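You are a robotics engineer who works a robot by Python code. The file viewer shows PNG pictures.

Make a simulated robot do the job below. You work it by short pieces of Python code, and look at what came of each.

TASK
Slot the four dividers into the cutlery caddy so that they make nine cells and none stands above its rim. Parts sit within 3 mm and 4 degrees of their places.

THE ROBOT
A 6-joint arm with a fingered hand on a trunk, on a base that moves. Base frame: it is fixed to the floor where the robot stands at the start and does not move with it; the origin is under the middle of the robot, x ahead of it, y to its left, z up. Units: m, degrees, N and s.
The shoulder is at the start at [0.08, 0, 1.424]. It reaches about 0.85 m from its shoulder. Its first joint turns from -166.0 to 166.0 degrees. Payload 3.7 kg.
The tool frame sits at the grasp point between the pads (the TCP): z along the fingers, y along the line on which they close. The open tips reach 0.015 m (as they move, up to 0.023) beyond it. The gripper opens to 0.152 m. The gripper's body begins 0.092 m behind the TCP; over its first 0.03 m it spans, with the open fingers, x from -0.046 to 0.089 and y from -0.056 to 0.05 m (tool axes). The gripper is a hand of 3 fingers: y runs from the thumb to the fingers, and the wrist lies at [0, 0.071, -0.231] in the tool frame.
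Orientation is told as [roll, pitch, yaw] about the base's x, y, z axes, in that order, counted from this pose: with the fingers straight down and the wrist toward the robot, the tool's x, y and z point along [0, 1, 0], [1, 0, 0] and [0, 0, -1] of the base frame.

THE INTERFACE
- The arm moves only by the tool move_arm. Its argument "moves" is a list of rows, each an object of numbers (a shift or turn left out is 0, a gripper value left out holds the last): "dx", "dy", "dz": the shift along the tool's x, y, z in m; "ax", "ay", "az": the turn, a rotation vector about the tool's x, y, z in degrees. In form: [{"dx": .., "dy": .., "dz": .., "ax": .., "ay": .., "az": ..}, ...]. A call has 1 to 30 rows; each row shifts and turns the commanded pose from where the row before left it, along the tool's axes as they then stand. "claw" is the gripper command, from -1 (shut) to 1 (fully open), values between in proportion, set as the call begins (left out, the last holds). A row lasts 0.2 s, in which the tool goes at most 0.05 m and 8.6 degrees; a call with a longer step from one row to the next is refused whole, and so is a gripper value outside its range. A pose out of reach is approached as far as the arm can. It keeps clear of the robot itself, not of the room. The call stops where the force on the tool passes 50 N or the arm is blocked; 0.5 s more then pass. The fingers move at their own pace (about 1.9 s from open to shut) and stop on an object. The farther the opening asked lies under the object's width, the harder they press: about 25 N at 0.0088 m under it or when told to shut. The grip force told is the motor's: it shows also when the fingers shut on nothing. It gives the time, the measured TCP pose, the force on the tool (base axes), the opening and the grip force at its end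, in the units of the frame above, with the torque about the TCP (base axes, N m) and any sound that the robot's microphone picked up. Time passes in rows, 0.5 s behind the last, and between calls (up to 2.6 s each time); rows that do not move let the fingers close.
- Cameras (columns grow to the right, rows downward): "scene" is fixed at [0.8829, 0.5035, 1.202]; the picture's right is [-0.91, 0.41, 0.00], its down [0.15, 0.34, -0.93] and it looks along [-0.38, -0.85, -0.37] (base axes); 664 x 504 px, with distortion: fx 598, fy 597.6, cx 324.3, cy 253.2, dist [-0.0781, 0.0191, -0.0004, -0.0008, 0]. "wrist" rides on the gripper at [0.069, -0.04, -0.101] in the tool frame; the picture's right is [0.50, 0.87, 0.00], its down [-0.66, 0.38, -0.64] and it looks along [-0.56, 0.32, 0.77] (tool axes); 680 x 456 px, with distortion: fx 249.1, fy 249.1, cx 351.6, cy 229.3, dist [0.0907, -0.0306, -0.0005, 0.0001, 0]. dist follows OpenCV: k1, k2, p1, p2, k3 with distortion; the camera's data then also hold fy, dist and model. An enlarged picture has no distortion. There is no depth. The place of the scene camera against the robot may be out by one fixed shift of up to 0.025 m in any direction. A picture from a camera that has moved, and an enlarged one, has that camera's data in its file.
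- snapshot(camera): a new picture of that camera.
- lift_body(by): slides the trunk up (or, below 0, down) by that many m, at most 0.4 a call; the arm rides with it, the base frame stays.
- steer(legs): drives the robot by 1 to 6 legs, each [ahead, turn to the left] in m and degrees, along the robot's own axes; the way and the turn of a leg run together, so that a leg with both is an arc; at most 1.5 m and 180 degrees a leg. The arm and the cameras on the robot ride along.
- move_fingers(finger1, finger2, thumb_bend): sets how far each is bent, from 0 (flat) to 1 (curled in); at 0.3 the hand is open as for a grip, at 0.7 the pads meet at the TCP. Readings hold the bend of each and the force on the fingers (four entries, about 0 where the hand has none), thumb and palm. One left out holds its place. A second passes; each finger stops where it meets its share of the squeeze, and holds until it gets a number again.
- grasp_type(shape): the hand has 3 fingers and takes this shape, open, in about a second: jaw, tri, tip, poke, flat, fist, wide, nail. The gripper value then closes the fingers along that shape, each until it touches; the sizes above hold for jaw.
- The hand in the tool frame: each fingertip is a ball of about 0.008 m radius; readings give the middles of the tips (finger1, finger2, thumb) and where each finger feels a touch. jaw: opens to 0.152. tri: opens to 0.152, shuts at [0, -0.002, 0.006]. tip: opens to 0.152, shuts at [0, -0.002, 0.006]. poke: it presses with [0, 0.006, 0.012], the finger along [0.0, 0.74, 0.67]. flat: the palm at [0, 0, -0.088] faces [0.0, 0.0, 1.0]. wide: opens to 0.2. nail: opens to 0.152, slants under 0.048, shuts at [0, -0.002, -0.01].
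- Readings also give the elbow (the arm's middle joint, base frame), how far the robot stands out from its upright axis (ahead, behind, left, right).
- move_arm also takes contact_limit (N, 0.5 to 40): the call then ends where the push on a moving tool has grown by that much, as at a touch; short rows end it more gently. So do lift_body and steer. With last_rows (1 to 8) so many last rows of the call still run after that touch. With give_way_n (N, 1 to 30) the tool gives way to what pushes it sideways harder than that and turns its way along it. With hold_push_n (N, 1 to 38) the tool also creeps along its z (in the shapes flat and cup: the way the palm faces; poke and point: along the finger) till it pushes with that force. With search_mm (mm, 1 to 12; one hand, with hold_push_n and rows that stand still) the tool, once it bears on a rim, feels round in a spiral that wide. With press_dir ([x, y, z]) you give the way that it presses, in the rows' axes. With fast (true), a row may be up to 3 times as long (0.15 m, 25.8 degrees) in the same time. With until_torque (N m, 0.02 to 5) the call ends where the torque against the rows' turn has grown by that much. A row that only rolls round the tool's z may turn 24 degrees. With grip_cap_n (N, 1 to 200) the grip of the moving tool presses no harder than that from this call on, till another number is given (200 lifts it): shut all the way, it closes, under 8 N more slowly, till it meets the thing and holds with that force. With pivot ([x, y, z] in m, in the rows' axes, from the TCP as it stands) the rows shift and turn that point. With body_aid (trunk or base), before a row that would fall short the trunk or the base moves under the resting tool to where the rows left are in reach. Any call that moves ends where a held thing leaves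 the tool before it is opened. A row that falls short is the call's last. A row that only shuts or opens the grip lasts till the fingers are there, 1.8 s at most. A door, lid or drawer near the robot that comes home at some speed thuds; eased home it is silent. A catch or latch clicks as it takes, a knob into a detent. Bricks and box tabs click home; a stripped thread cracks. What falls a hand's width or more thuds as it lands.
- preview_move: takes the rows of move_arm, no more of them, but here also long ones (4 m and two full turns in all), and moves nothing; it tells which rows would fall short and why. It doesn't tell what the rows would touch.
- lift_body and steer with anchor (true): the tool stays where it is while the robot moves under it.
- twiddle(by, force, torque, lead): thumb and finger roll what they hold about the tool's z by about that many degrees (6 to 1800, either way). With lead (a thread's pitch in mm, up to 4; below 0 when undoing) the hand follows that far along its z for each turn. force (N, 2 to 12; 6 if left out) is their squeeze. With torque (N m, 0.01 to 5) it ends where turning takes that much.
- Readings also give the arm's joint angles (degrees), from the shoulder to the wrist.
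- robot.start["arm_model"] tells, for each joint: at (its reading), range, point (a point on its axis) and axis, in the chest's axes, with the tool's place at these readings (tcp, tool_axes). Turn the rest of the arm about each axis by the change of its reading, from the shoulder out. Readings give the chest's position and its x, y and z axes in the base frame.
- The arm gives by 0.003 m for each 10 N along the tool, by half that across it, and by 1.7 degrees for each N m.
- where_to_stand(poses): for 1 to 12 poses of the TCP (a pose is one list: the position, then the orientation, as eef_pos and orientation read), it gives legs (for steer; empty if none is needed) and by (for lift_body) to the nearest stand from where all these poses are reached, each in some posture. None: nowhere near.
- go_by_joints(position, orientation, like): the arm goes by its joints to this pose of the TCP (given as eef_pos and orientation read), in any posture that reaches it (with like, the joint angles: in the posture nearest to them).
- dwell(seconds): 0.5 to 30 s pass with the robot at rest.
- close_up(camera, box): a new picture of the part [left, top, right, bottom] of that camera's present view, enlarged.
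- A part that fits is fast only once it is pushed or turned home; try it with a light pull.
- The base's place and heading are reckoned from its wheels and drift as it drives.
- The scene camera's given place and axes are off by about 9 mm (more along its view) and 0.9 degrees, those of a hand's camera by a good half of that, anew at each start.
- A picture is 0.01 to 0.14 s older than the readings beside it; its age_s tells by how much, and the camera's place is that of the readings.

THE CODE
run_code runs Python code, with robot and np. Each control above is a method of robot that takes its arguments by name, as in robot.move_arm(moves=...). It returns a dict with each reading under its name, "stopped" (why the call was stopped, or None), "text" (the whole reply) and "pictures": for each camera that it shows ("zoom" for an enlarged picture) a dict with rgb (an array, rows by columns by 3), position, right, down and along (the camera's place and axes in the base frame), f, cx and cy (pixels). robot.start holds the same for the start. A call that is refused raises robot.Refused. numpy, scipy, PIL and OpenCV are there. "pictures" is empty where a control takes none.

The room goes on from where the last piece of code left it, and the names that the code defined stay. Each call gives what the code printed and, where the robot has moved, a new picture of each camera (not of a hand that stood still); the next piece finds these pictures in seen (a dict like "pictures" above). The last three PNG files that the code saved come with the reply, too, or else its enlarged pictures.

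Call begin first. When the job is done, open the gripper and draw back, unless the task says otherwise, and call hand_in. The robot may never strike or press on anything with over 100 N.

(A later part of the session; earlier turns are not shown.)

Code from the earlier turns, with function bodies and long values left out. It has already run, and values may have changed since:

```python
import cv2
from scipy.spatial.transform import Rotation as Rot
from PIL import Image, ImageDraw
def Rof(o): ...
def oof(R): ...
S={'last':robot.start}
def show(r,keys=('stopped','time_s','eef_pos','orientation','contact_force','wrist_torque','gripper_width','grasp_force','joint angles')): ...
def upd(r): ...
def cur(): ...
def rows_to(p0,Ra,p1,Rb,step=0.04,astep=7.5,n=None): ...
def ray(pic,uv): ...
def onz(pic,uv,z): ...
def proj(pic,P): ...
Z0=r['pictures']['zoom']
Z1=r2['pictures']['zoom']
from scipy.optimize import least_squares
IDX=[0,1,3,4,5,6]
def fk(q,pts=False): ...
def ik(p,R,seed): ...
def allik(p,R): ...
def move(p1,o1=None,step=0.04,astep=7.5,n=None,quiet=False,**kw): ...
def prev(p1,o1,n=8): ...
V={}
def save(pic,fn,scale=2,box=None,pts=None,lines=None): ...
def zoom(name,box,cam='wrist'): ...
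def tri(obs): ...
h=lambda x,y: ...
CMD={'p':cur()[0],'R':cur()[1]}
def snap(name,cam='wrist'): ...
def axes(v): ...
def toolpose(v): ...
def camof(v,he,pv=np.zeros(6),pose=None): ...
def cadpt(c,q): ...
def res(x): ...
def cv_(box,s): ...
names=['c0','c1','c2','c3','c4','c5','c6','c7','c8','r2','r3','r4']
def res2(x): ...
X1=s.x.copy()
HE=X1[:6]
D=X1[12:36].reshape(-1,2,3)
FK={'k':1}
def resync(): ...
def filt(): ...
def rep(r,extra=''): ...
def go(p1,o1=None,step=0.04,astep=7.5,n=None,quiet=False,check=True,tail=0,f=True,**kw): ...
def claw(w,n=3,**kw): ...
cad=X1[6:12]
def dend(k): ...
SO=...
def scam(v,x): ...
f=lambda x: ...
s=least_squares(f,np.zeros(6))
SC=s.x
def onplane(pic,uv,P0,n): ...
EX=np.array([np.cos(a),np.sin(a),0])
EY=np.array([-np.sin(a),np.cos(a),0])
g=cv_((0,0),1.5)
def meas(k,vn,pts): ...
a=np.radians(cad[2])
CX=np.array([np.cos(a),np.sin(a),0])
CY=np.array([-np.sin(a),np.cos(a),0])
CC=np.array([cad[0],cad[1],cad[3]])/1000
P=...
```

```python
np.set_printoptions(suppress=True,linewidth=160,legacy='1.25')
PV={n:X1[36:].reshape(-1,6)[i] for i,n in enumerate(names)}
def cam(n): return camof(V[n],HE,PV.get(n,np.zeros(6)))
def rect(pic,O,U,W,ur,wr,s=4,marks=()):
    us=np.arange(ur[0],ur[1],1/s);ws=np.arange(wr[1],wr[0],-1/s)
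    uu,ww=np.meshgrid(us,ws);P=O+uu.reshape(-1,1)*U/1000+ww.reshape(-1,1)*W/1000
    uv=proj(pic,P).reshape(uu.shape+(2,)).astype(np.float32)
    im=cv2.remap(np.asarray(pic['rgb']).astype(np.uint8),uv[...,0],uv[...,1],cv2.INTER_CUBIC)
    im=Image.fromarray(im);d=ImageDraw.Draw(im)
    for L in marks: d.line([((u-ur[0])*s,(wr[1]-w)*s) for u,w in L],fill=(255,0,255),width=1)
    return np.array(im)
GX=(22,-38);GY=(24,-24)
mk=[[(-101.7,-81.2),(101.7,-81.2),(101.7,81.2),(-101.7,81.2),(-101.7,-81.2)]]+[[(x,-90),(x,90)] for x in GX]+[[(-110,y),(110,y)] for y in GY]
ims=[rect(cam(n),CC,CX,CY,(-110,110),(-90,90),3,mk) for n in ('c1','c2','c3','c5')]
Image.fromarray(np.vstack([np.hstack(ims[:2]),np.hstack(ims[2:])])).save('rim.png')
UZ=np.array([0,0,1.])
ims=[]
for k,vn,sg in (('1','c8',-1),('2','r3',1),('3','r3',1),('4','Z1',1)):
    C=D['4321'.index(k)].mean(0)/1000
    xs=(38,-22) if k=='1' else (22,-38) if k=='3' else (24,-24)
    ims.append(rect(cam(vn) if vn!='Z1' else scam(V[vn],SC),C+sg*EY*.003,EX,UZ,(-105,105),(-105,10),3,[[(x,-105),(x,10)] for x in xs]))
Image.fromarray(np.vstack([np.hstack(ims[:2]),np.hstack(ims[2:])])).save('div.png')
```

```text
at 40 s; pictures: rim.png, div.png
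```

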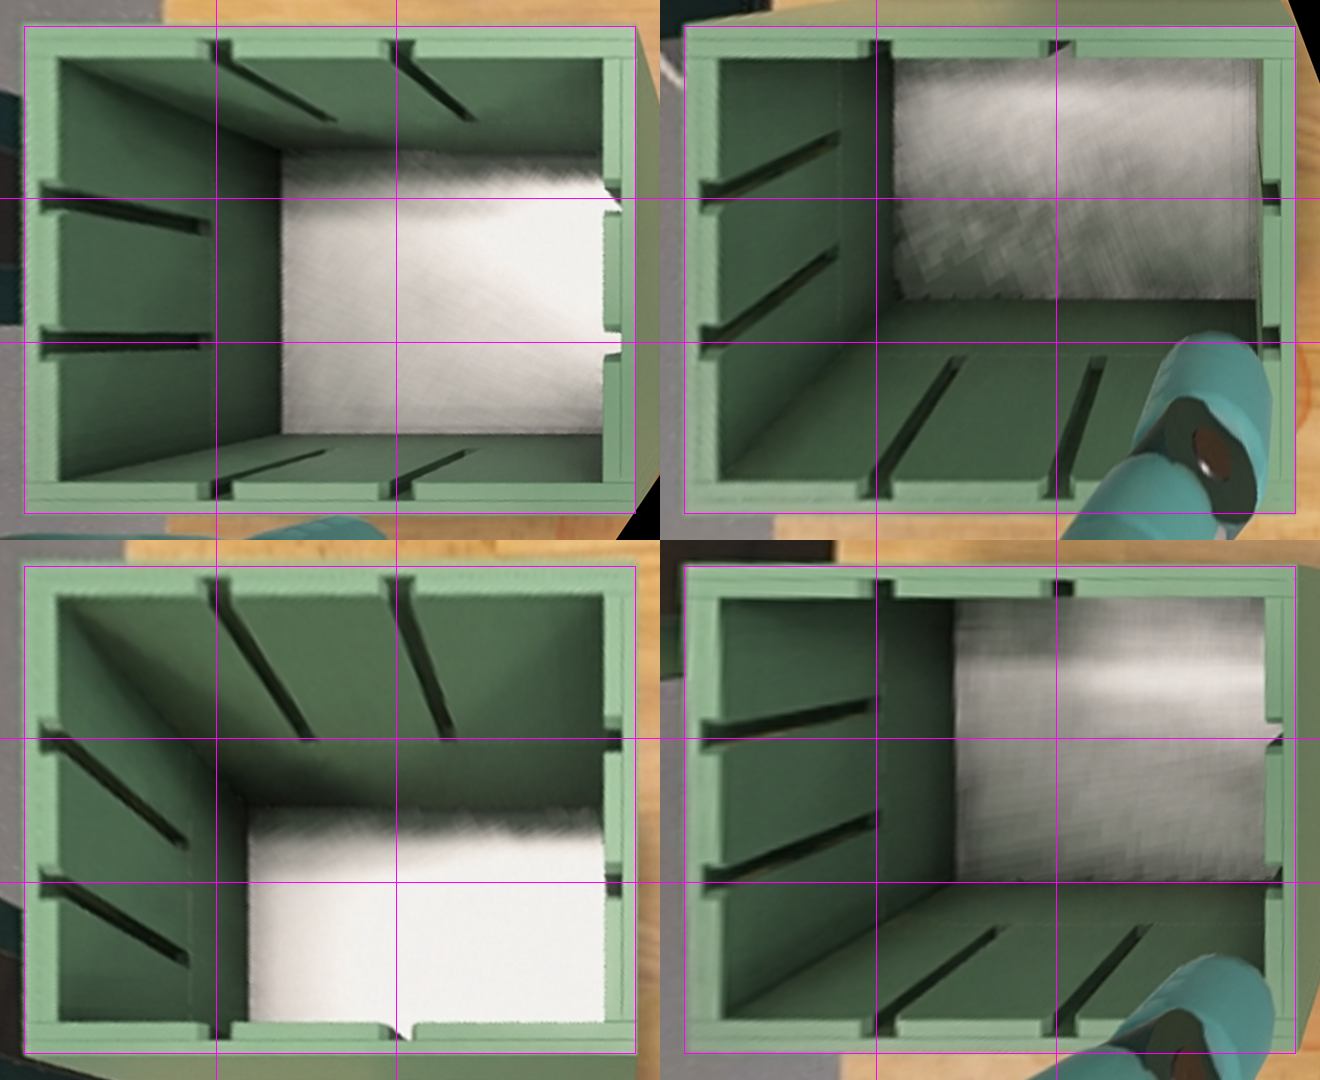

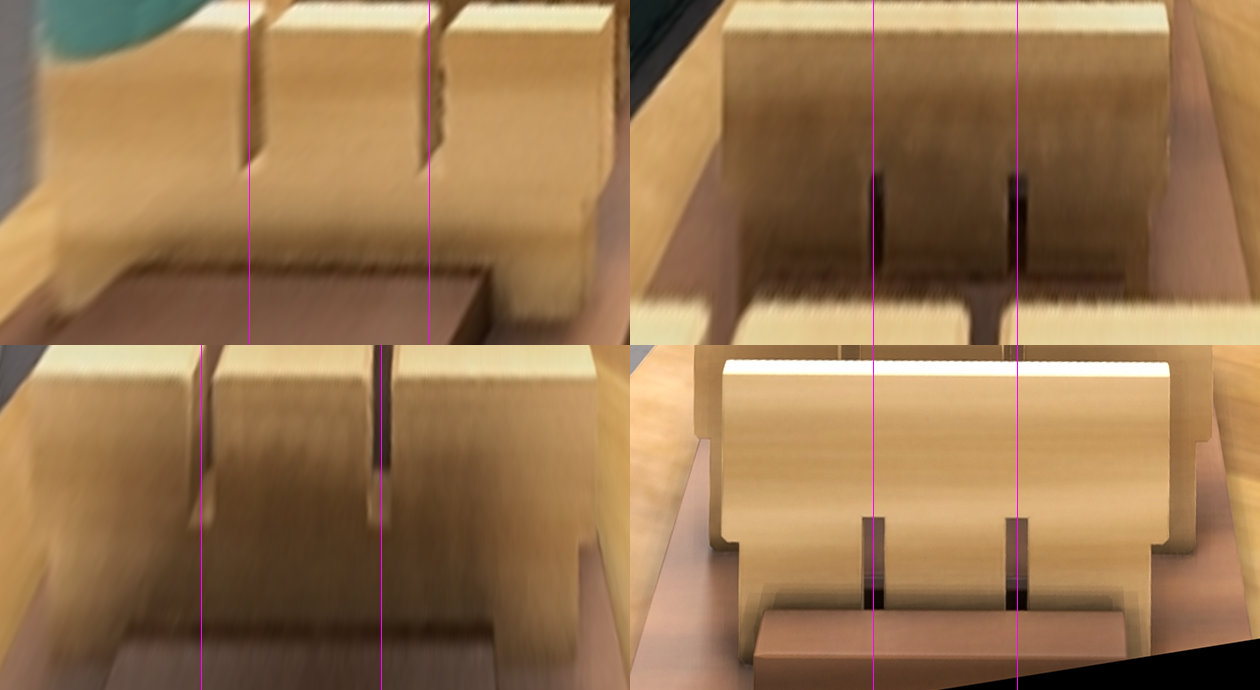

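```python
CH=np.array([0.2128,-0.2867]);HD=2.1
RH=Rot.from_euler('z',HD,degrees=True).as_matrix()
def ikw(p,R,cz,seed): return ik(RH.T@(np.array(p)-[CH[0],CH[1],cz]),RH.T@R,seed)
poses=[([0.729,0.068],-104.75),([0.697,-0.054],-104.75),([0.735,-0.385],-86.45),([0.735,-0.33],93.55),([0.76,-0.356],-176.45),([0.70,-0.36],-176.45)]
for cz in (1.40,1.43,1.46):
  for p_,yw in poses:
    out=[]
    for z in (0.85,0.98):
        q,e=ikw([*p_,z],Rof([0,0,yw]),cz,[0,30,0,70,30,-80,120] if yw<0 else [0,30,0,70,-30,-80,-100]);out.append((q[IDX].round().astype(int).tolist(),round(e,3)))
    print(cz,p_,yw,out)
```

```text
1.4 [0.729, 0.068] -104.75 [([-32, 43, 34, 34, -50, 123], 0.0), ([-32, 40, 69, 26, -78, 140], 0.0)]
1.4 [0.697, -0.054] -104.75 [([-21, 21, 74, 33, -71, 123], 0.0), ([-21, 25, 96, 31, -93, 137], 0.0)]
1.4 [0.735, -0.385] -86.45 [([23, 34, 51, 37, -102, 68], 0.0), ([22, 37, 69, 42, -115, 84], 0.113)]
1.4 [0.735, -0.33] 93.55 [([-1, 25, 67, -40, -91, -92], 0.0), ([-1, 28, 90, -44, -111, -110], 0.0)]
1.4 [0.76, -0.356] -176.45 [([13, 18, 78, 11, -58, 163], 0.0), ([13, 23, 100, 9, -84, 168], 0.0)]
1.4 [0.7, -0.36] -176.45 [([16, 8, 93, 12, -62, 161], 0.0), ([16, 14, 114, 11, -89, 167], 0.0)]
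1.43 [0.729, 0.068] -104.75 [([-32, 49, 14, 43, -38, 110], 0.019), ([-32, 39, 64, 26, -72, 138], 0.0)]
1.43 [0.697, -0.054] -104.75 [([-21, 22, 66, 34, -65, 119], 0.0), ([-21, 23, 92, 31, -89, 134], 0.0)]
1.43 [0.735, -0.385] -86.45 [([23, 37, 39, 36, -94, 62], 0.0), ([23, 35, 69, 41, -115, 81], 0.054)]
1.43 [0.735, -0.33] 93.55 [([-1, 26, 59, -40, -86, -87], 0.0), ([-1, 27, 86, -42, -107, -106], 0.0)]
1.43 [0.76, -0.356] -176.45 [([13, 19, 71, 12, -51, 161], 0.0), ([13, 21, 96, 9, -78, 167], 0.0)]
1.43 [0.7, -0.36] -176.45 [([16, 8, 86, 13, -56, 159], 0.0), ([16, 12, 110, 11, -83, 165], 0.0)]
1.46 [0.729, 0.068] -104.75 [([-32, 47, 14, 46, -35, 107], 0.067), ([-32, 39, 58, 27, -67, 135], 0.0)]
1.46 [0.697, -0.054] -104.75 [([-21, 23, 57, 37, -59, 114], 0.0), ([-21, 22, 87, 31, -83, 131], 0.0)]
1.46 [0.735, -0.385] -86.45 [([23, 46, 14, 36, -80, 52], 0.009), ([23, 33, 69, 40, -115, 78], 0.0)]
1.46 [0.735, -0.33] 93.55 [([-1, 28, 48, -41, -79, -81], 0.0), ([-1, 25, 82, -41, -103, -102], 0.0)]
1.46 [0.76, -0.356] -176.45 [([13, 20, 62, 13, -44, 159], 0.0), ([13, 20, 91, 10, -72, 166], 0.0)]
1.46 [0.7, -0.36] -176.45 [([16, 9, 79, 14, -49, 157], 0.0), ([16, 10, 105, 11, -77, 164], 0.0)]
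at 40 s; pictures: none, as the robot has not moved
```

```python
def trunk(z,**kw):
    by=z-S['last']['chest position'][2]
    r=upd(robot.lift_body(by=float(by),**kw));rep(r,r['chest position']);
    CMD['p'][2]=r['eef_pos'][2];FK['k']=2;filt();return r
DC={k:D['4321'.index(k)].mean(0)/1000 for k in '1234'}
YR=-104.75
go([*(DC['3'][:2]+(-0.006*EX+0.005*EY)[:2]),0.985],[0,0,YR])
trunk(1.41)
claw(0.0,3)
go([*(DC['3'][:2]+(-0.006*EX+0.004*EY)[:2]),0.89],[0,0,YR])
snap('t0')
p=CMD['p'].copy();p[2]=0.868
r=go(p,step=0.002,contact_limit=2.0)
print(r['text'])
```

```text
t 41.5 None pos [0.7116, 0.0362, 0.9834] [0.1, -0.5, -104.6] d [-2.7 -1.4 -1.6] [-0.51  0.03  0.15] F [0.0, 0.4, -0.3] T [-0.04, -0.02, -0.02] w 0.0063 0.0
t 42.8 None pos [0.7117, 0.0357, 0.9202] [0.3, -0.3, -104.5] [0.2135, -0.2878, 1.409] F [0.2, -0.1, -0.2] T [0.04, -0.01, -0.02] w 0.0063 0.1
t 43.8 None pos [0.7118, 0.036, 0.9198] [0.2, -0.4, -104.5]  F [-1.2, 0.6, 1.0] T [-0.02, -0.02, -0.01] w 0.0001 25.7
  tips [[0.0059, 0.0035, 0.0065], [-0.0055, 0.003, 0.0059], [-0.0005, -0.0063, 0.0059]] [0.71, 0.71, 0.7] [0.1, 0.0, 0.1, 0.1, 0.1, 0.0]
t 44.5 None pos [0.713, 0.0357, 0.8887] [0.0, -0.2, -104.5] d [-1.  -1.  -1.3] [-0.19  0.05  0.25] F [0.3, 0.3, -0.6] T [0.01, 0.01, 0.01] w 0.0001 25.1
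t 46.9 stopped in row 10: the force on the tool changed by as much as was asked; the commanded pose now lies on the row's line, as far along as the tool got pos [0.7136, 0.0359, 0.8754] [0.1, 0.0, -104.5] d [-0.2 -0.5  7.4] [ 0.02 -0.11  0.19] F [0.2, -0.2, -0.7] T [0.0, -0.01, -0.01] w 0.0001 25.1
time_s: 46.9
eef_pos: [0.7136, 0.0359, 0.8754]
orientation: [0.1, 0.0, -104.5]
contact_force: [0.2, -0.2, -0.7]
wrist_torque: [0.0, -0.01, -0.01]
gripper_width: 0.0001
grasp_force: 25.1
shape: jaw
bend: [0.71, 0.71, 0.7]
finger forces: [0.0, 0.1, 0.0, 0.0, 0.0, 0.1]
fingertips: [[0.0059, 0.0035, 0.0065], [-0.0055, 0.003, 0.0059], [-0.0005, -0.0063, 0.0059]]
joint angles: [-30.1, 32.6, 0.0, 57.3, 29.9, -62.0, 129.1]
elbow: [0.4725, -0.171, 1.1392]
joints allow a turn about the tool's z of: [30.0, -40.0]
trunk travel left (down, up): [-0.77, 0.07]
robot x, y, heading: [0.2119, -0.2868, 2.1]
stands out: [0.618, 0.268, 0.361, 0.304]
chest position: [0.2134, -0.2877, 1.409]
chest axes: [[0.9993, 0.0366, 0.0], [-0.0366, 0.9993, -0.0001], [0.0, 0.0001, 1.0]]
stopped in row 10: the force on the tool changed by as much as was asked; the commanded pose now lies on the row's line, as far along as the tool got
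at 47 s; pictures: scene, wrist
```

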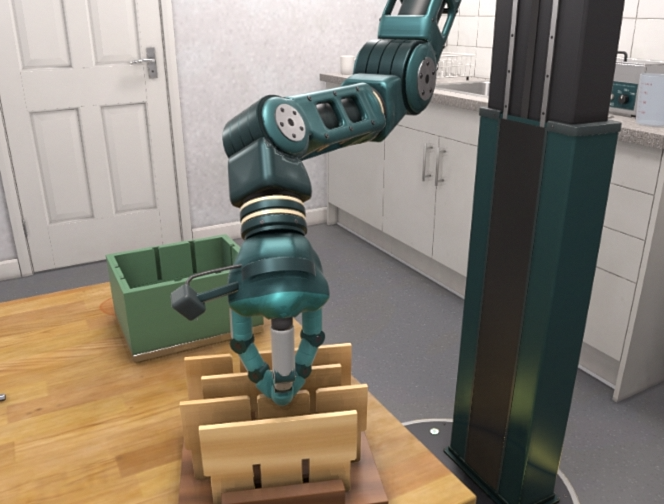

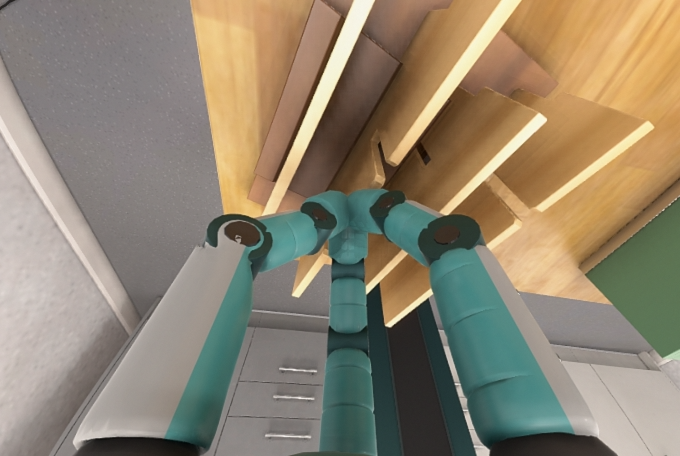

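```python
for i in range(3):
    p=CMD['p'].copy();p[2]-=0.001
    r=go(p,tail=3,f=False)
    if r['contact_force'][2]>3: break
zoom('h3',[235,350,335,426],'scene');save(V['h3'],'h3.png',1)
snap('t1')
p=CMD['p'].copy();p[2]=0.885;go(p)
```

```text
t 47.7 None pos [0.7136, 0.0358, 0.8753] [0.1, 0.0, -104.5] d [ 0.  -0.1  0.9] [0. 0. 0.] F [-0.1, -0.1, 2.1] T [-0.03, -0.04, -0.05] w 0.0001 24.8
t 48.6 None pos [0.7136, 0.036, 0.8752] [0.1, 0.0, -104.5] d [0.  0.1 1.8] [0. 0. 0.] F [-1.1, 0.5, 4.0] T [-0.02, 0.02, -0.02] w 0.0001 25.0
t 49.3 None pos [0.713, 0.0359, 0.885] [0.1, 0.0, -104.6] d [-0.6  0.   0. ] [-0.  -0.  -0.1] F [-0.1, -0.1, -0.1] T [0.03, -0.01, -0.01] w 0.0001 24.4
at 49 s; pictures: scene, wrist, h3.png
```

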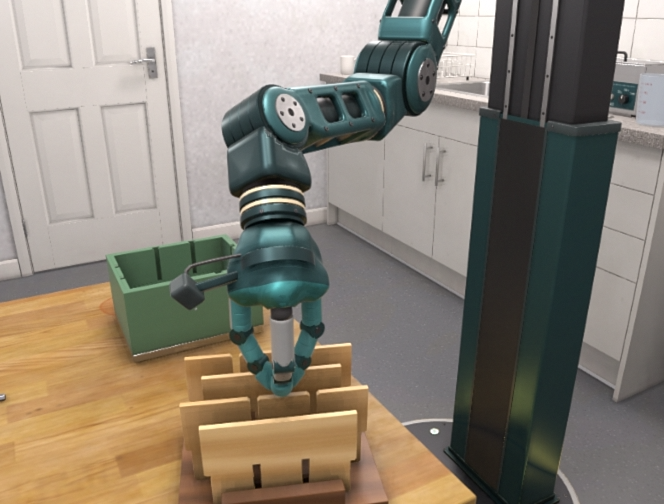

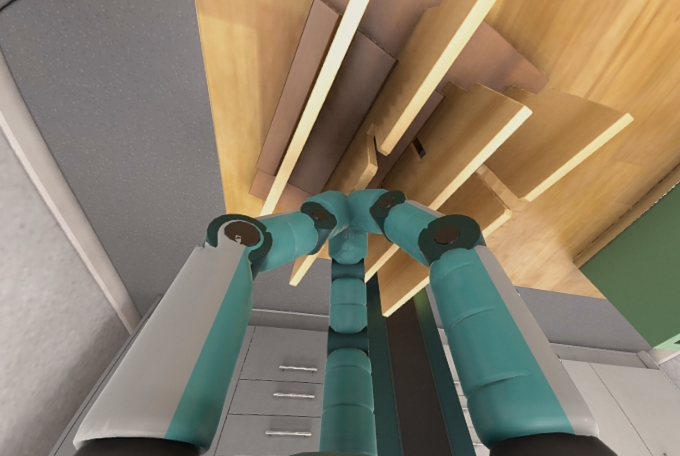

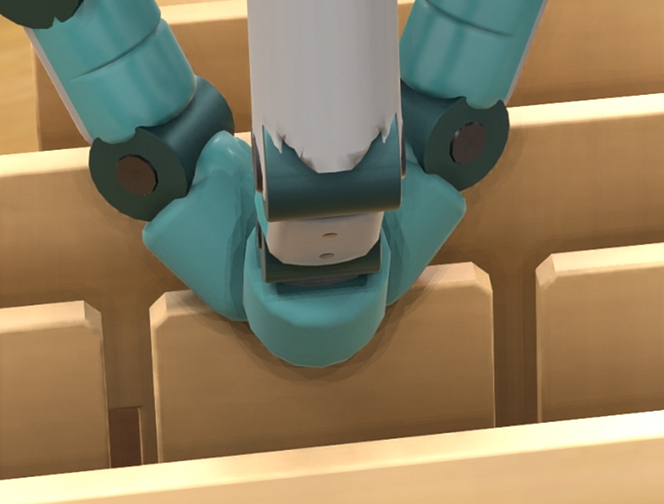

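```python
claw(0.027,4)
G=DC['3']-0.006*EX
go([*(G-0.0045*EY)[:2],0.882],[0,0,YR])
r=go([*(G-0.0045*EY)[:2],0.856],[0,0,YR],step=0.003,contact_limit=3.0)
print(r['finger forces'])
zoom('h3',[225,345,345,436],'scene');save(V['h3'],'h3.png',1)
zoom('w3',[260,130,460,290]);save(V['w3'],'w3.png',1)
```

```text
t 50.8 None pos [0.713, 0.0363, 0.8851] [0.1, 0.0, -104.5]  F [0.3, -0.4, 1.0] T [-0.01, -0.01, 0.0] w 0.028 0.1
  tips [[0.0195, 0.0108, 0.0066], [-0.019, 0.0112, 0.0068], [0.0003, -0.0217, 0.0064]] [0.63, 0.63, 0.63] [0.0, 0.0, 0.1, 0.1, 0.1, 0.1]
t 51.4 None pos [0.712, 0.0291, 0.8815] [0.2, 0.0, -105.0] d [ 0.1  0.6 -0.5] [-0.05 -0.19 -0.25] F [-0.4, 0.1, -0.4] T [-0.02, 0.02, -0.01] w 0.028 0.0
t 53.6 None pos [0.7112, 0.0291, 0.855] [0.2, 0.0, -105.1] d [-0.7  0.6 -1. ] [-0.05 -0.19 -0.35] F [0.5, 0.5, 0.4] T [-0.01, 0.0, 0.01] w 0.028 0.1
[0.0, 0.0, 0.0, 0.0, 0.0, 0.0]
at 54 s; pictures: scene, wrist, h3.png, w3.png
```

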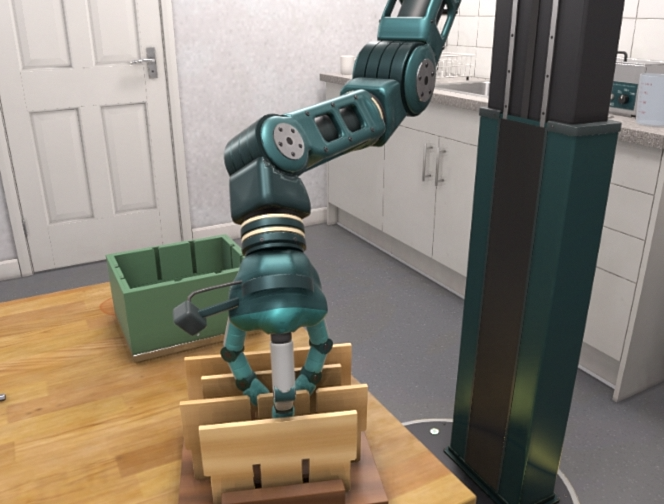

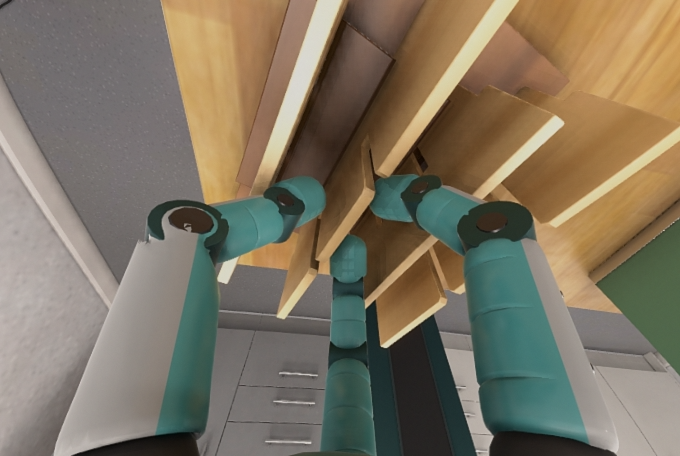

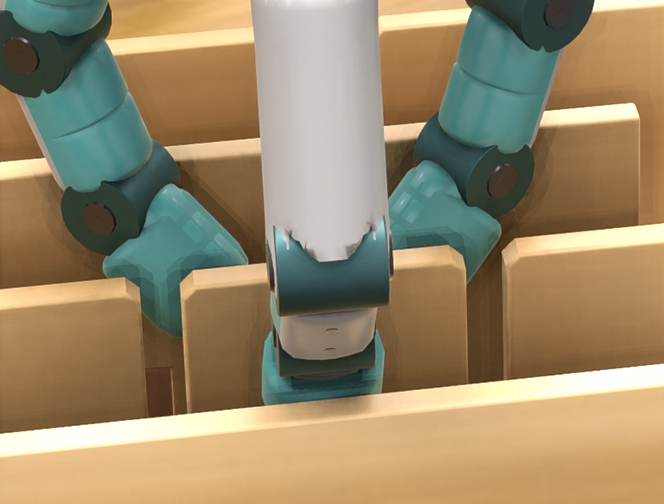

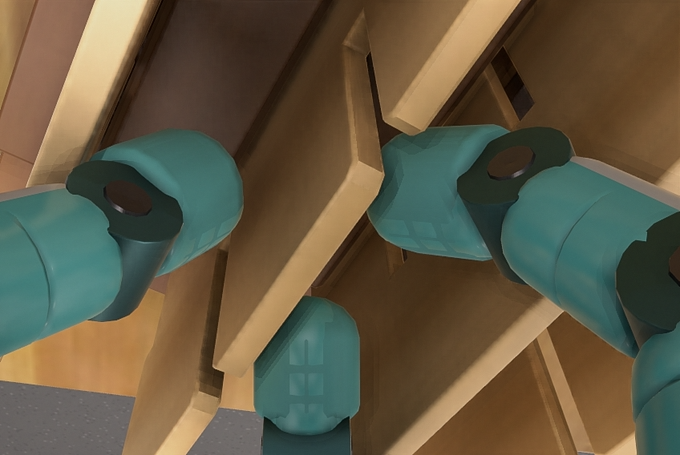

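```python
go([*(G-0.004*EY)[:2],0.8555],[0,0,YR],f=False)
r=claw(0.0,5);print(r['text'])
zoom('w3',[260,130,460,290]);save(V['w3'],'w3.png',1)
```

```text
t 54.3 None pos [0.712, 0.0281, 0.8554] [-0.2, -0.1, -104.7] d [-0.  -0.8 -0.1] [-0.05  0.22  0.05] F [-0.5, 0.5, 0.5] T [-0.01, -0.02, 0.02] w 0.028 0.1
t 56.1 None pos [0.7119, 0.0287, 0.8556] [-0.2, -0.1, -104.7]  F [-0.1, -0.6, -0.6] T [-0.03, 0.02, 0.0] w 0.0088 25.2
  tips [[0.0044, 0.0031, 0.0043], [-0.0061, 0.0032, 0.0015], [0.0, -0.0135, 0.006]] [0.71, 0.72, 0.67] [24.3, 0.1, 0.0, 0.0, 24.4, 0.0]
time_s: 56.1
eef_pos: [0.7119, 0.0287, 0.8556]
orientation: [-0.2, -0.1, -104.7]
contact_force: [-0.1, -0.6, -0.6]
mean force: [0.35, -0.23, 0.32]
wrist_torque: [-0.03, 0.02, 0.0]
gripper_width: 0.0088
grasp_force: 25.2
shape: jaw
bend: [0.71, 0.72, 0.67]
finger forces: [24.3, 0.1, 0.0, 0.0, 24.4, 0.0]
fingertips: [[0.0044, 0.0031, 0.0043], [-0.0061, 0.0032, 0.0015], [0.0, -0.0135, 0.006]]
touch: [[0.0032, -0.0002, 0.0058], -, [-0.0006, -0.0093, 0.0066]]
joint angles: [-29.2, 32.3, 0.0, 53.4, 31.6, -58.9, 126.1]
elbow: [0.4745, -0.1763, 1.1401]
joints allow a turn about the tool's z of: [30.0, -40.0]
trunk travel left (down, up): [-0.77, 0.07]
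robot x, y, heading: [0.2119, -0.2868, 2.1]
stands out: [0.617, 0.268, 0.359, 0.304]
chest position: [0.2143, -0.2869, 1.4106]
chest axes: [[0.9993, 0.0366, -0.0002], [-0.0366, 0.9993, -0.0001], [0.0002, 0.0001, 1.0]]
at 56 s; pictures: scene, wrist, w3.png
```

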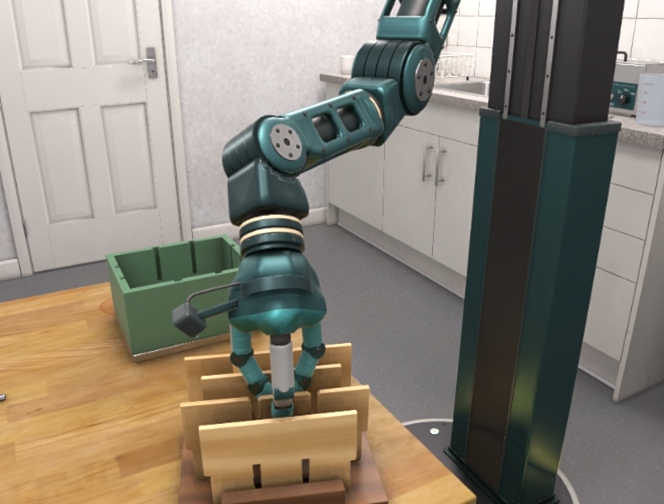

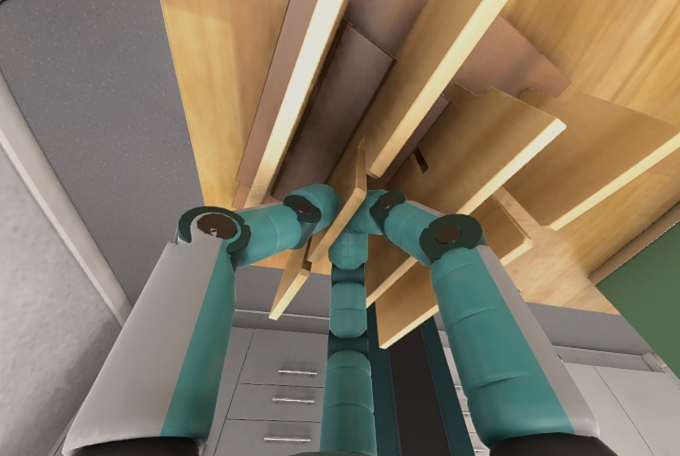

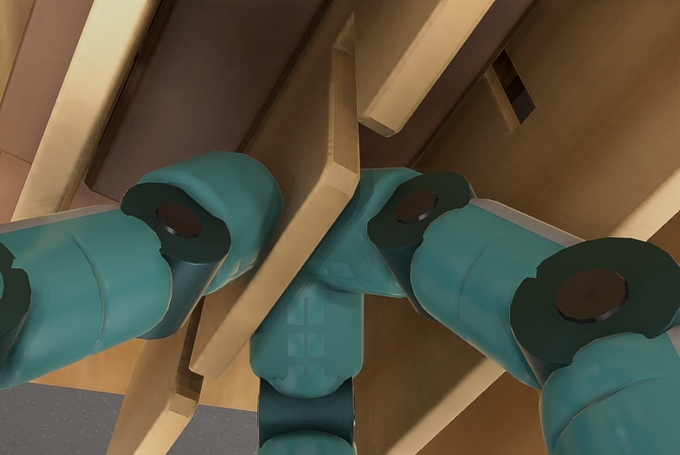

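```python
claw(0.027,4)
def fing(**kw):
    r=upd(robot.move_fingers(**kw));rep(r);print('  tips',r['fingertips'],r['bend'],r['finger forces'],r.get('touch'));return r
snap('g0')
def toolcam(v):
    return camof(v,HE,pose=(np.zeros(3),np.eye(3)))
fing(finger1=0.64,finger2=0.64,thumb_bend=0.62)
zoom('w3',[260,130,460,290]);save(V['w3'],'w3.png',1.5)
print(V['w3']['f'],V['w3']['cx'],V['w3']['cy'])
```

```text
t 57.9 None pos [0.712, 0.0288, 0.8561] [-0.2, -0.1, -104.7]  F [0.0, 0.0, 0.1] T [0.02, 0.0, -0.02] w 0.028 0.0
  tips [[0.019, 0.0102, 0.0061], [-0.0175, 0.0101, 0.0057], [0.0004, -0.0215, 0.0056]] [0.63, 0.64, 0.62] [0.0, 0.0, 0.0, 0.0, 0.1, 0.1]
t 58.8 None pos [0.712, 0.0289, 0.8561] [-0.2, -0.1, -104.7]  F [-0.6, 0.4, 1.3] T [-0.01, -0.02, 0.0] w 0.0227 0.1
  tips [[0.0165, 0.009, 0.0062], [-0.0164, 0.0107, 0.0062], [0.001, -0.0234, 0.0062]] [0.64, 0.64, 0.62] [0.1, 0.0, 0.0, 0.0, 0.0, 0.0] None
716.7 316.6 281.6
at 59 s; pictures: scene, wrist, w3.png
```

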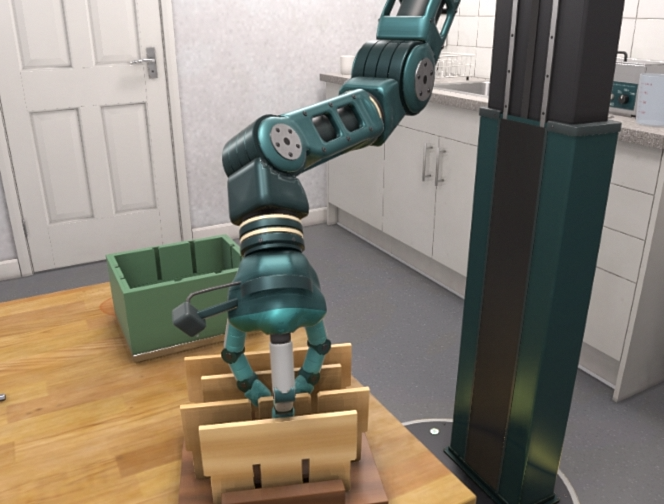

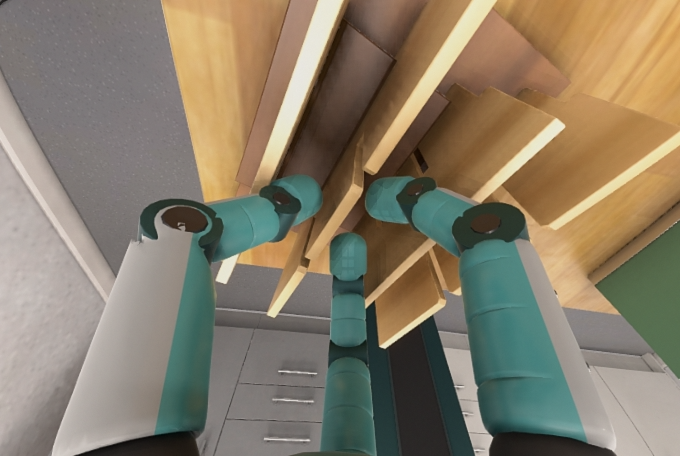

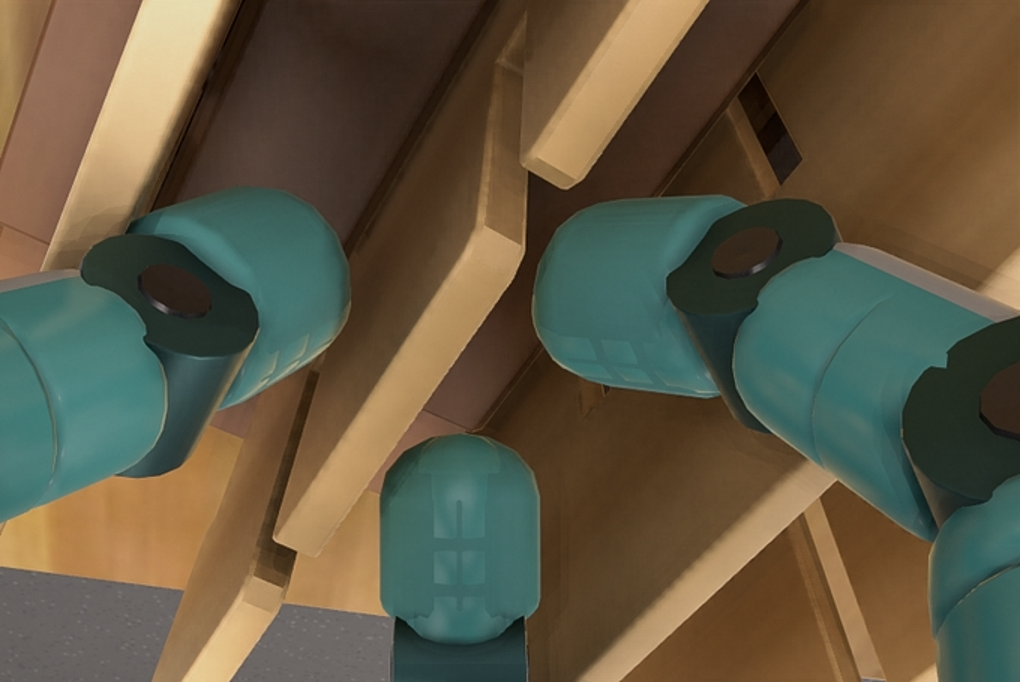

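```python
tc=toolcam(V['w3'])
print(onz(tc,[g(*q) for q in [(466,247),(503,272),(284,517),(323,543),(470,245),(390,350),(430,372)]],-0.0049).round(4)*1000)
tc0=toolcam(V['g0'])
print(onz(tc0,[(268,314),(275,316),(470,0),(494,0),(557,120),(564,127),(215,280),(226,283)],-0.0049).round(4)*1000)
```

```text
[[ 22.3 -12.9  -4.9]
 [ 21.7  -8.3  -4.9]
 [-20.8 -13.4  -4.9]
 [-22.6  -7.4  -4.9]
 [ 22.7 -12.7  -4.9]
 [  7.5 -13.7  -4.9]
 [  7.   -8.6  -4.9]]
[[-85.8 -12.1  -4.9]
 [-86.   -7.3  -4.9]
 [ 87.3 -13.3  -4.9]
 [ 90.4  -7.8  -4.9]
 [ 80.3  35.8  -4.9]
 [ 80.1  40.1  -4.9]
 [-66.6 -48.6  -4.9]
 [-66.4 -42.8  -4.9]]
at 59 s; pictures: none, as the robot has not moved
```

```python
go([*(G-0.002*EY)[:2],0.8555],[0,0,YR],f=False)
r=fing(thumb_bend=0.70)
r=fing(thumb_bend=0.76)
zoom('w3',[260,130,460,290]);save(V['w3'],'w3.png',1.5)
```

```text
t 59.4 None pos [0.7128, 0.0304, 0.8559] [-0.2, -0.1, -104.7] d [ 0.3 -0.5  0.4] [-0.05  0.22  0.05] F [0.8, 0.7, 0.9] T [0.01, 0.01, 0.01] w 0.0227 0.0
t 60.7 None pos [0.7129, 0.0304, 0.8558] [-0.1, -0.1, -104.7]  F [0.3, -0.3, 0.6] T [0.01, -0.02, 0.0] w 0.0108 6.0
  tips [[0.0179, 0.0101, 0.0065], [-0.0174, 0.0096, 0.0061], [0.0, -0.0085, 0.0062]] [0.63, 0.64, 0.7] [3.1, 2.9, 0.0, 0.0, 5.8, 0.0] [[0.0185, 0.0038, 0.0067], [-0.0184, 0.0046, 0.0062], [-0.0003, -0.0021, 0.0071]]
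t 61.6 None pos [0.7128, 0.0302, 0.8558] [-0.2, -0.2, -104.8]  F [0.2, -0.5, 0.2] T [-0.08, -0.02, -0.02] w 0.0098 14.2
  tips [[0.0179, 0.0101, 0.0065], [-0.0179, 0.0107, 0.0062], [0.0003, -0.0068, 0.0032]] [0.63, 0.63, 0.69] [7.9, 6.5, 0.0, 0.1, 13.9, 0.1] [[0.0174, 0.0052, 0.0061], [-0.0174, 0.0043, 0.0071], [0.0003, -0.001, 0.0042]]
at 62 s; pictures: scene, wrist, w3.png
```

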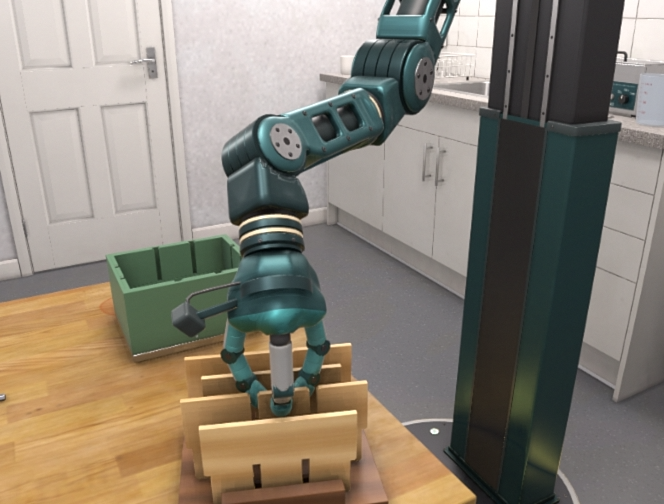

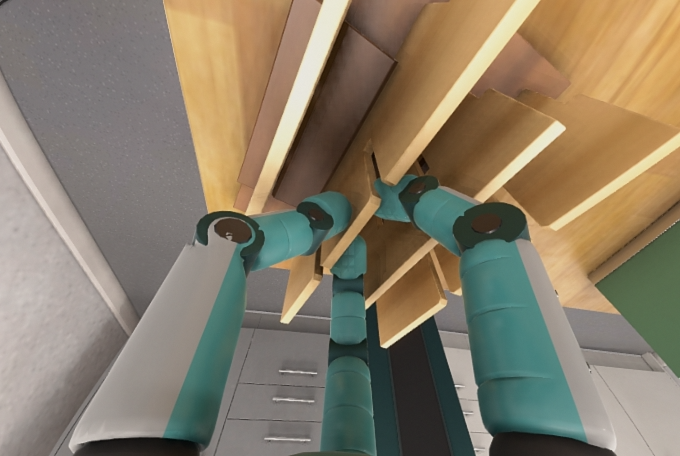

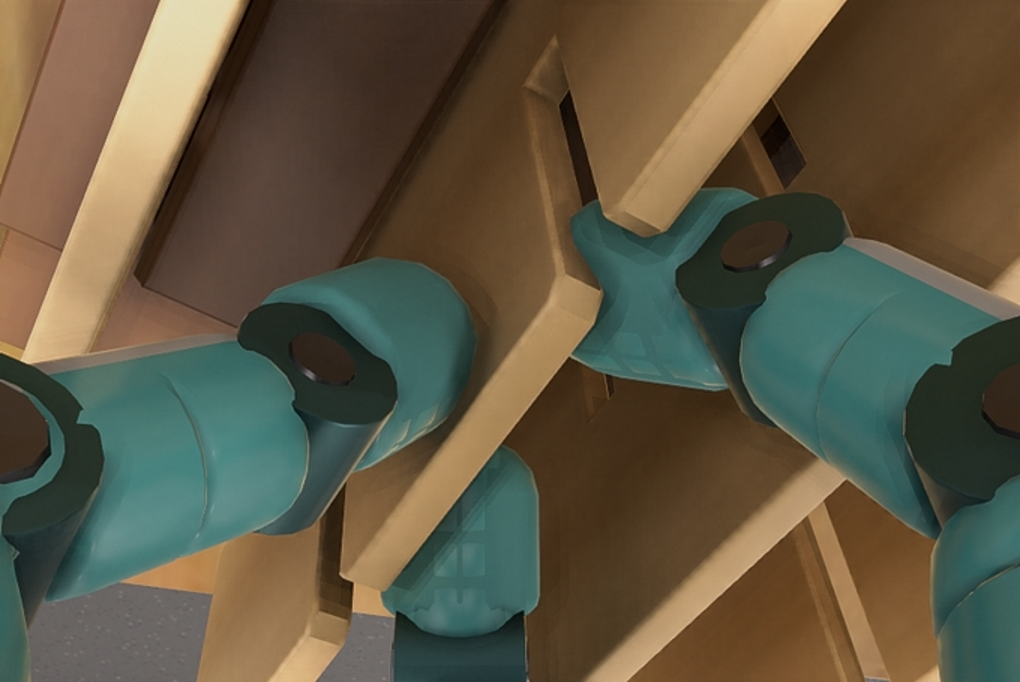

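```python
r=fing(thumb_bend=0.66)
r=fing(thumb_bend=0.70)
r=fing(finger1=0.665,finger2=0.665)
r=upd(robot.dwell(seconds=1));rep(r,r['mean force'] if 'mean force' in r else '');print(r['fingertips'],r['finger forces'],r.get('touch'))
```

```text
t 62.8 None pos [0.7127, 0.0304, 0.856] [-0.2, -0.1, -104.7]  F [0.6, 0.7, 0.3] T [-0.01, 0.04, -0.01] w 0.0155 0.0
  tips [[0.0168, 0.0099, 0.0064], [-0.0164, 0.0101, 0.006], [0.0, -0.0156, 0.005]] [0.64, 0.64, 0.65] [0.0, 0.0, 0.1, 0.0, 0.0, 0.0] None
t 64.1 None pos [0.7127, 0.0302, 0.8556] [-0.2, -0.1, -104.7]  F [-0.6, -0.5, -0.8] T [-0.02, 0.04, 0.04] w 0.0109 4.5
  tips [[0.0184, 0.0098, 0.0058], [-0.018, 0.0105, 0.0058], [-0.0005, -0.0092, 0.0059]] [0.64, 0.64, 0.68] [2.2, 2.5, 0.0, 0.0, 4.5, 0.1] [[0.018, 0.0045, 0.0056], [-0.0169, 0.0035, 0.0056], [-0.0001, -0.0018, 0.0046]]
t 65.1 None pos [0.7122, 0.0303, 0.8566] [-0.1, 0.0, -104.7]  F [0.3, -0.1, 0.7] T [0.04, -0.02, -0.04] w 0.0064 10.8
  tips [[0.0122, 0.0074, 0.0074], [-0.0124, 0.0076, 0.0075], [-0.0005, -0.01, 0.0087]] [0.67, 0.67, 0.7] [6.0, 5.2, 0.0, 0.0, 11.0, 0.0] [[0.0123, 0.0009, 0.0072], [-0.0119, 0.0008, 0.0071], [0.0002, -0.0052, 0.0087]]
t 66.1 None pos [0.712, 0.0301, 0.8566] [-0.1, 0.0, -104.7] [0.18, 0.02, 1.65] F [0.3, -0.3, 1.8] T [0.02, -0.03, 0.03] w 0.0064 11.0
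[[0.0122, 0.0074, 0.0074], [-0.0124, 0.0076, 0.0075], [-0.0005, -0.01, 0.0087]] [5.9, 5.2, 0.0, 0.0, 11.2, 0.0] [[0.0123, 0.0013, 0.0075], [-0.012, 0.0014, 0.0066], [-0.0001, -0.0057, 0.0081]]
at 66 s; pictures: scene, wrist
```

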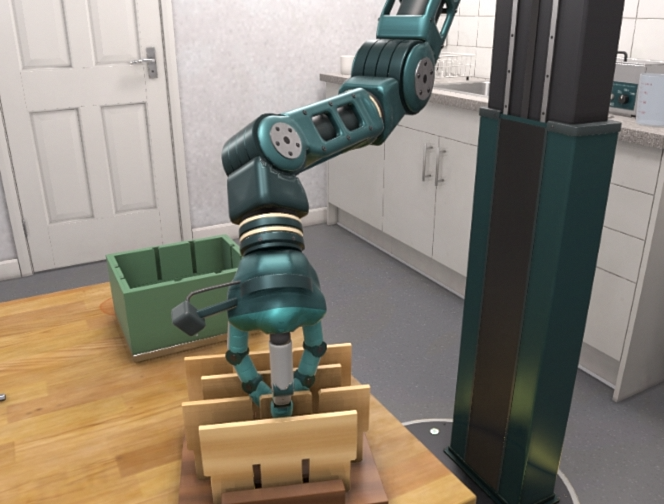

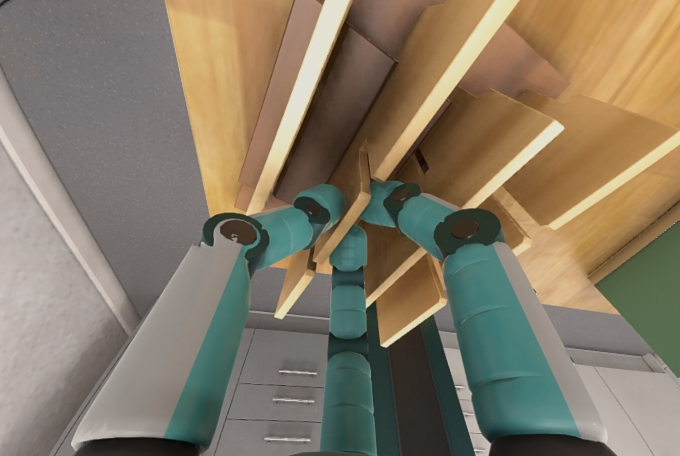

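```python
def fs(r=None):
    r=r or S['last'];print('  tips',r['fingertips'],r['finger forces'],r.get('touch'),r.get('mean force'))
p=CMD['p'].copy();p[2]=0.895
r=go(p,step=0.004,contact_limit=6.0);fs()
snap('l0')
if not r['stopped']:
    p[2]=0.975;r=go(p,step=0.01,tail=3);fs()
```

```text
t 68.4 None pos [0.7118, 0.0307, 0.8947] [-0.2, -0.1, -104.7] d [-0.7 -0.2 -0.3] [-0.05  0.22  0.05] F [-0.2, -0.1, 0.7] T [0.0, 0.0, -0.03] w 0.0064 10.6
  tips [[0.0122, 0.0074, 0.0074], [-0.0124, 0.0076, 0.0075], [-0.0005, -0.01, 0.0087]] [5.5, 5.3, 0.0, 0.0, 10.7, 0.1] [[0.0122, 0.0003, 0.0076], [-0.0112, 0.001, 0.0065], [-0.0007, -0.0048, 0.0086]] None
t 70.9 None pos [0.7132, 0.0317, 0.9748] [-0.2, -0.1, -104.7] d [ 0.7  0.8 -0.2] [-0.04  0.18  0.04] F [-0.7, -0.6, -1.0] T [-0.02, -0.01, 0.0] w 0.0063 10.1
  tips [[0.0122, 0.0074, 0.0074], [-0.0124, 0.0076, 0.0075], [-0.0005, -0.01, 0.0087]] [5.3, 5.2, 0.1, 0.0, 10.6, 0.0] [[0.0119, 0.0013, 0.0075], [-0.0123, 0.0008, 0.0068], [0.0002, -0.0051, 0.0083]] [-0.31, 0.07, -0.74]
at 71 s; pictures: scene, wrist
```

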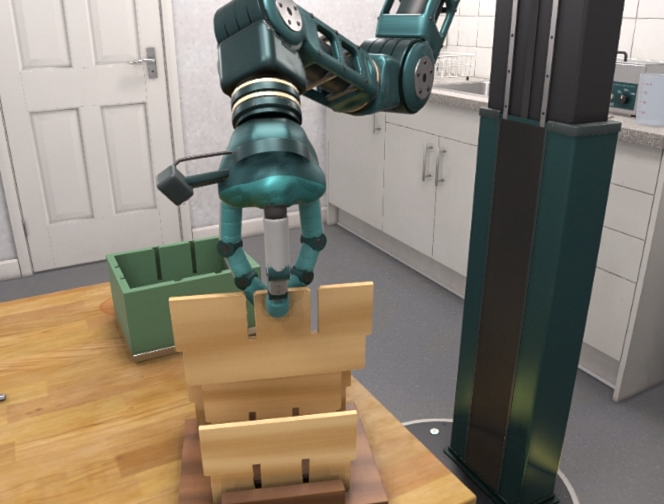

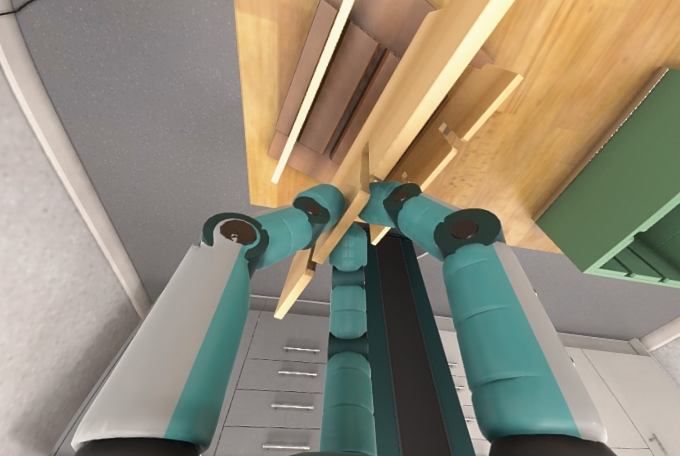

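```python
trunk(1.45)
YC=cad[2]-90
T=CC+0.022*CY-0.006*CX
go([0.725,-0.12,0.99],[0,0,-100],step=0.02)
r=go([T[0],T[1],0.972],[0,0,YC],step=0.02,astep=3,tail=2);fs();print(r['joint angles'])
snap('p0');save(V['p0'],'p0.png',2)
zoom('p0s',[90,130,290,330],'scene');save(V['p0s'],'p0s.png',1.5)
```

```text
t 71.8 None pos [0.7127, 0.0299, 1.0146] [-0.2, -0.1, -104.7] [0.2125, -0.2877, 1.4488] F [-0.1, 0.3, -0.6] T [-0.03, 0.0, 0.02] w 0.0063 10.7
t 73.8 None pos [0.7242, -0.121, 0.9899] [-0.2, 0.3, -100.2] d [-0.8 -1.  -0.1] [ 0.33  0.14 -0.2 ] F [-0.1, 0.3, -0.9] T [-0.02, 0.0, 0.0] w 0.0063 10.5
t 76.9 None pos [0.7259, -0.3352, 0.971] [-0.1, 0.0, -86.5] d [-1.9  0.4 -1. ] [-0.01  0.1  -0.05] F [0.5, 0.1, -1.3] T [-0.04, 0.01, -0.01] w 0.0063 10.6
  tips [[0.0122, 0.0074, 0.0074], [-0.0124, 0.0076, 0.0075], [-0.0005, -0.01, 0.0087]] [5.4, 5.2, 0.1, 0.1, 10.6, 0.0] [[0.012, 0.001, 0.0071], [-0.012, 0.0019, 0.0074], [-0.0002, -0.0051, 0.0083]] [0.12, -0.11, -0.98]
[17.5, 28.7, 0.0, 76.6, 41.6, -114.1, 85.7]
at 77 s; pictures: scene, wrist, p0.png, p0s.png
```

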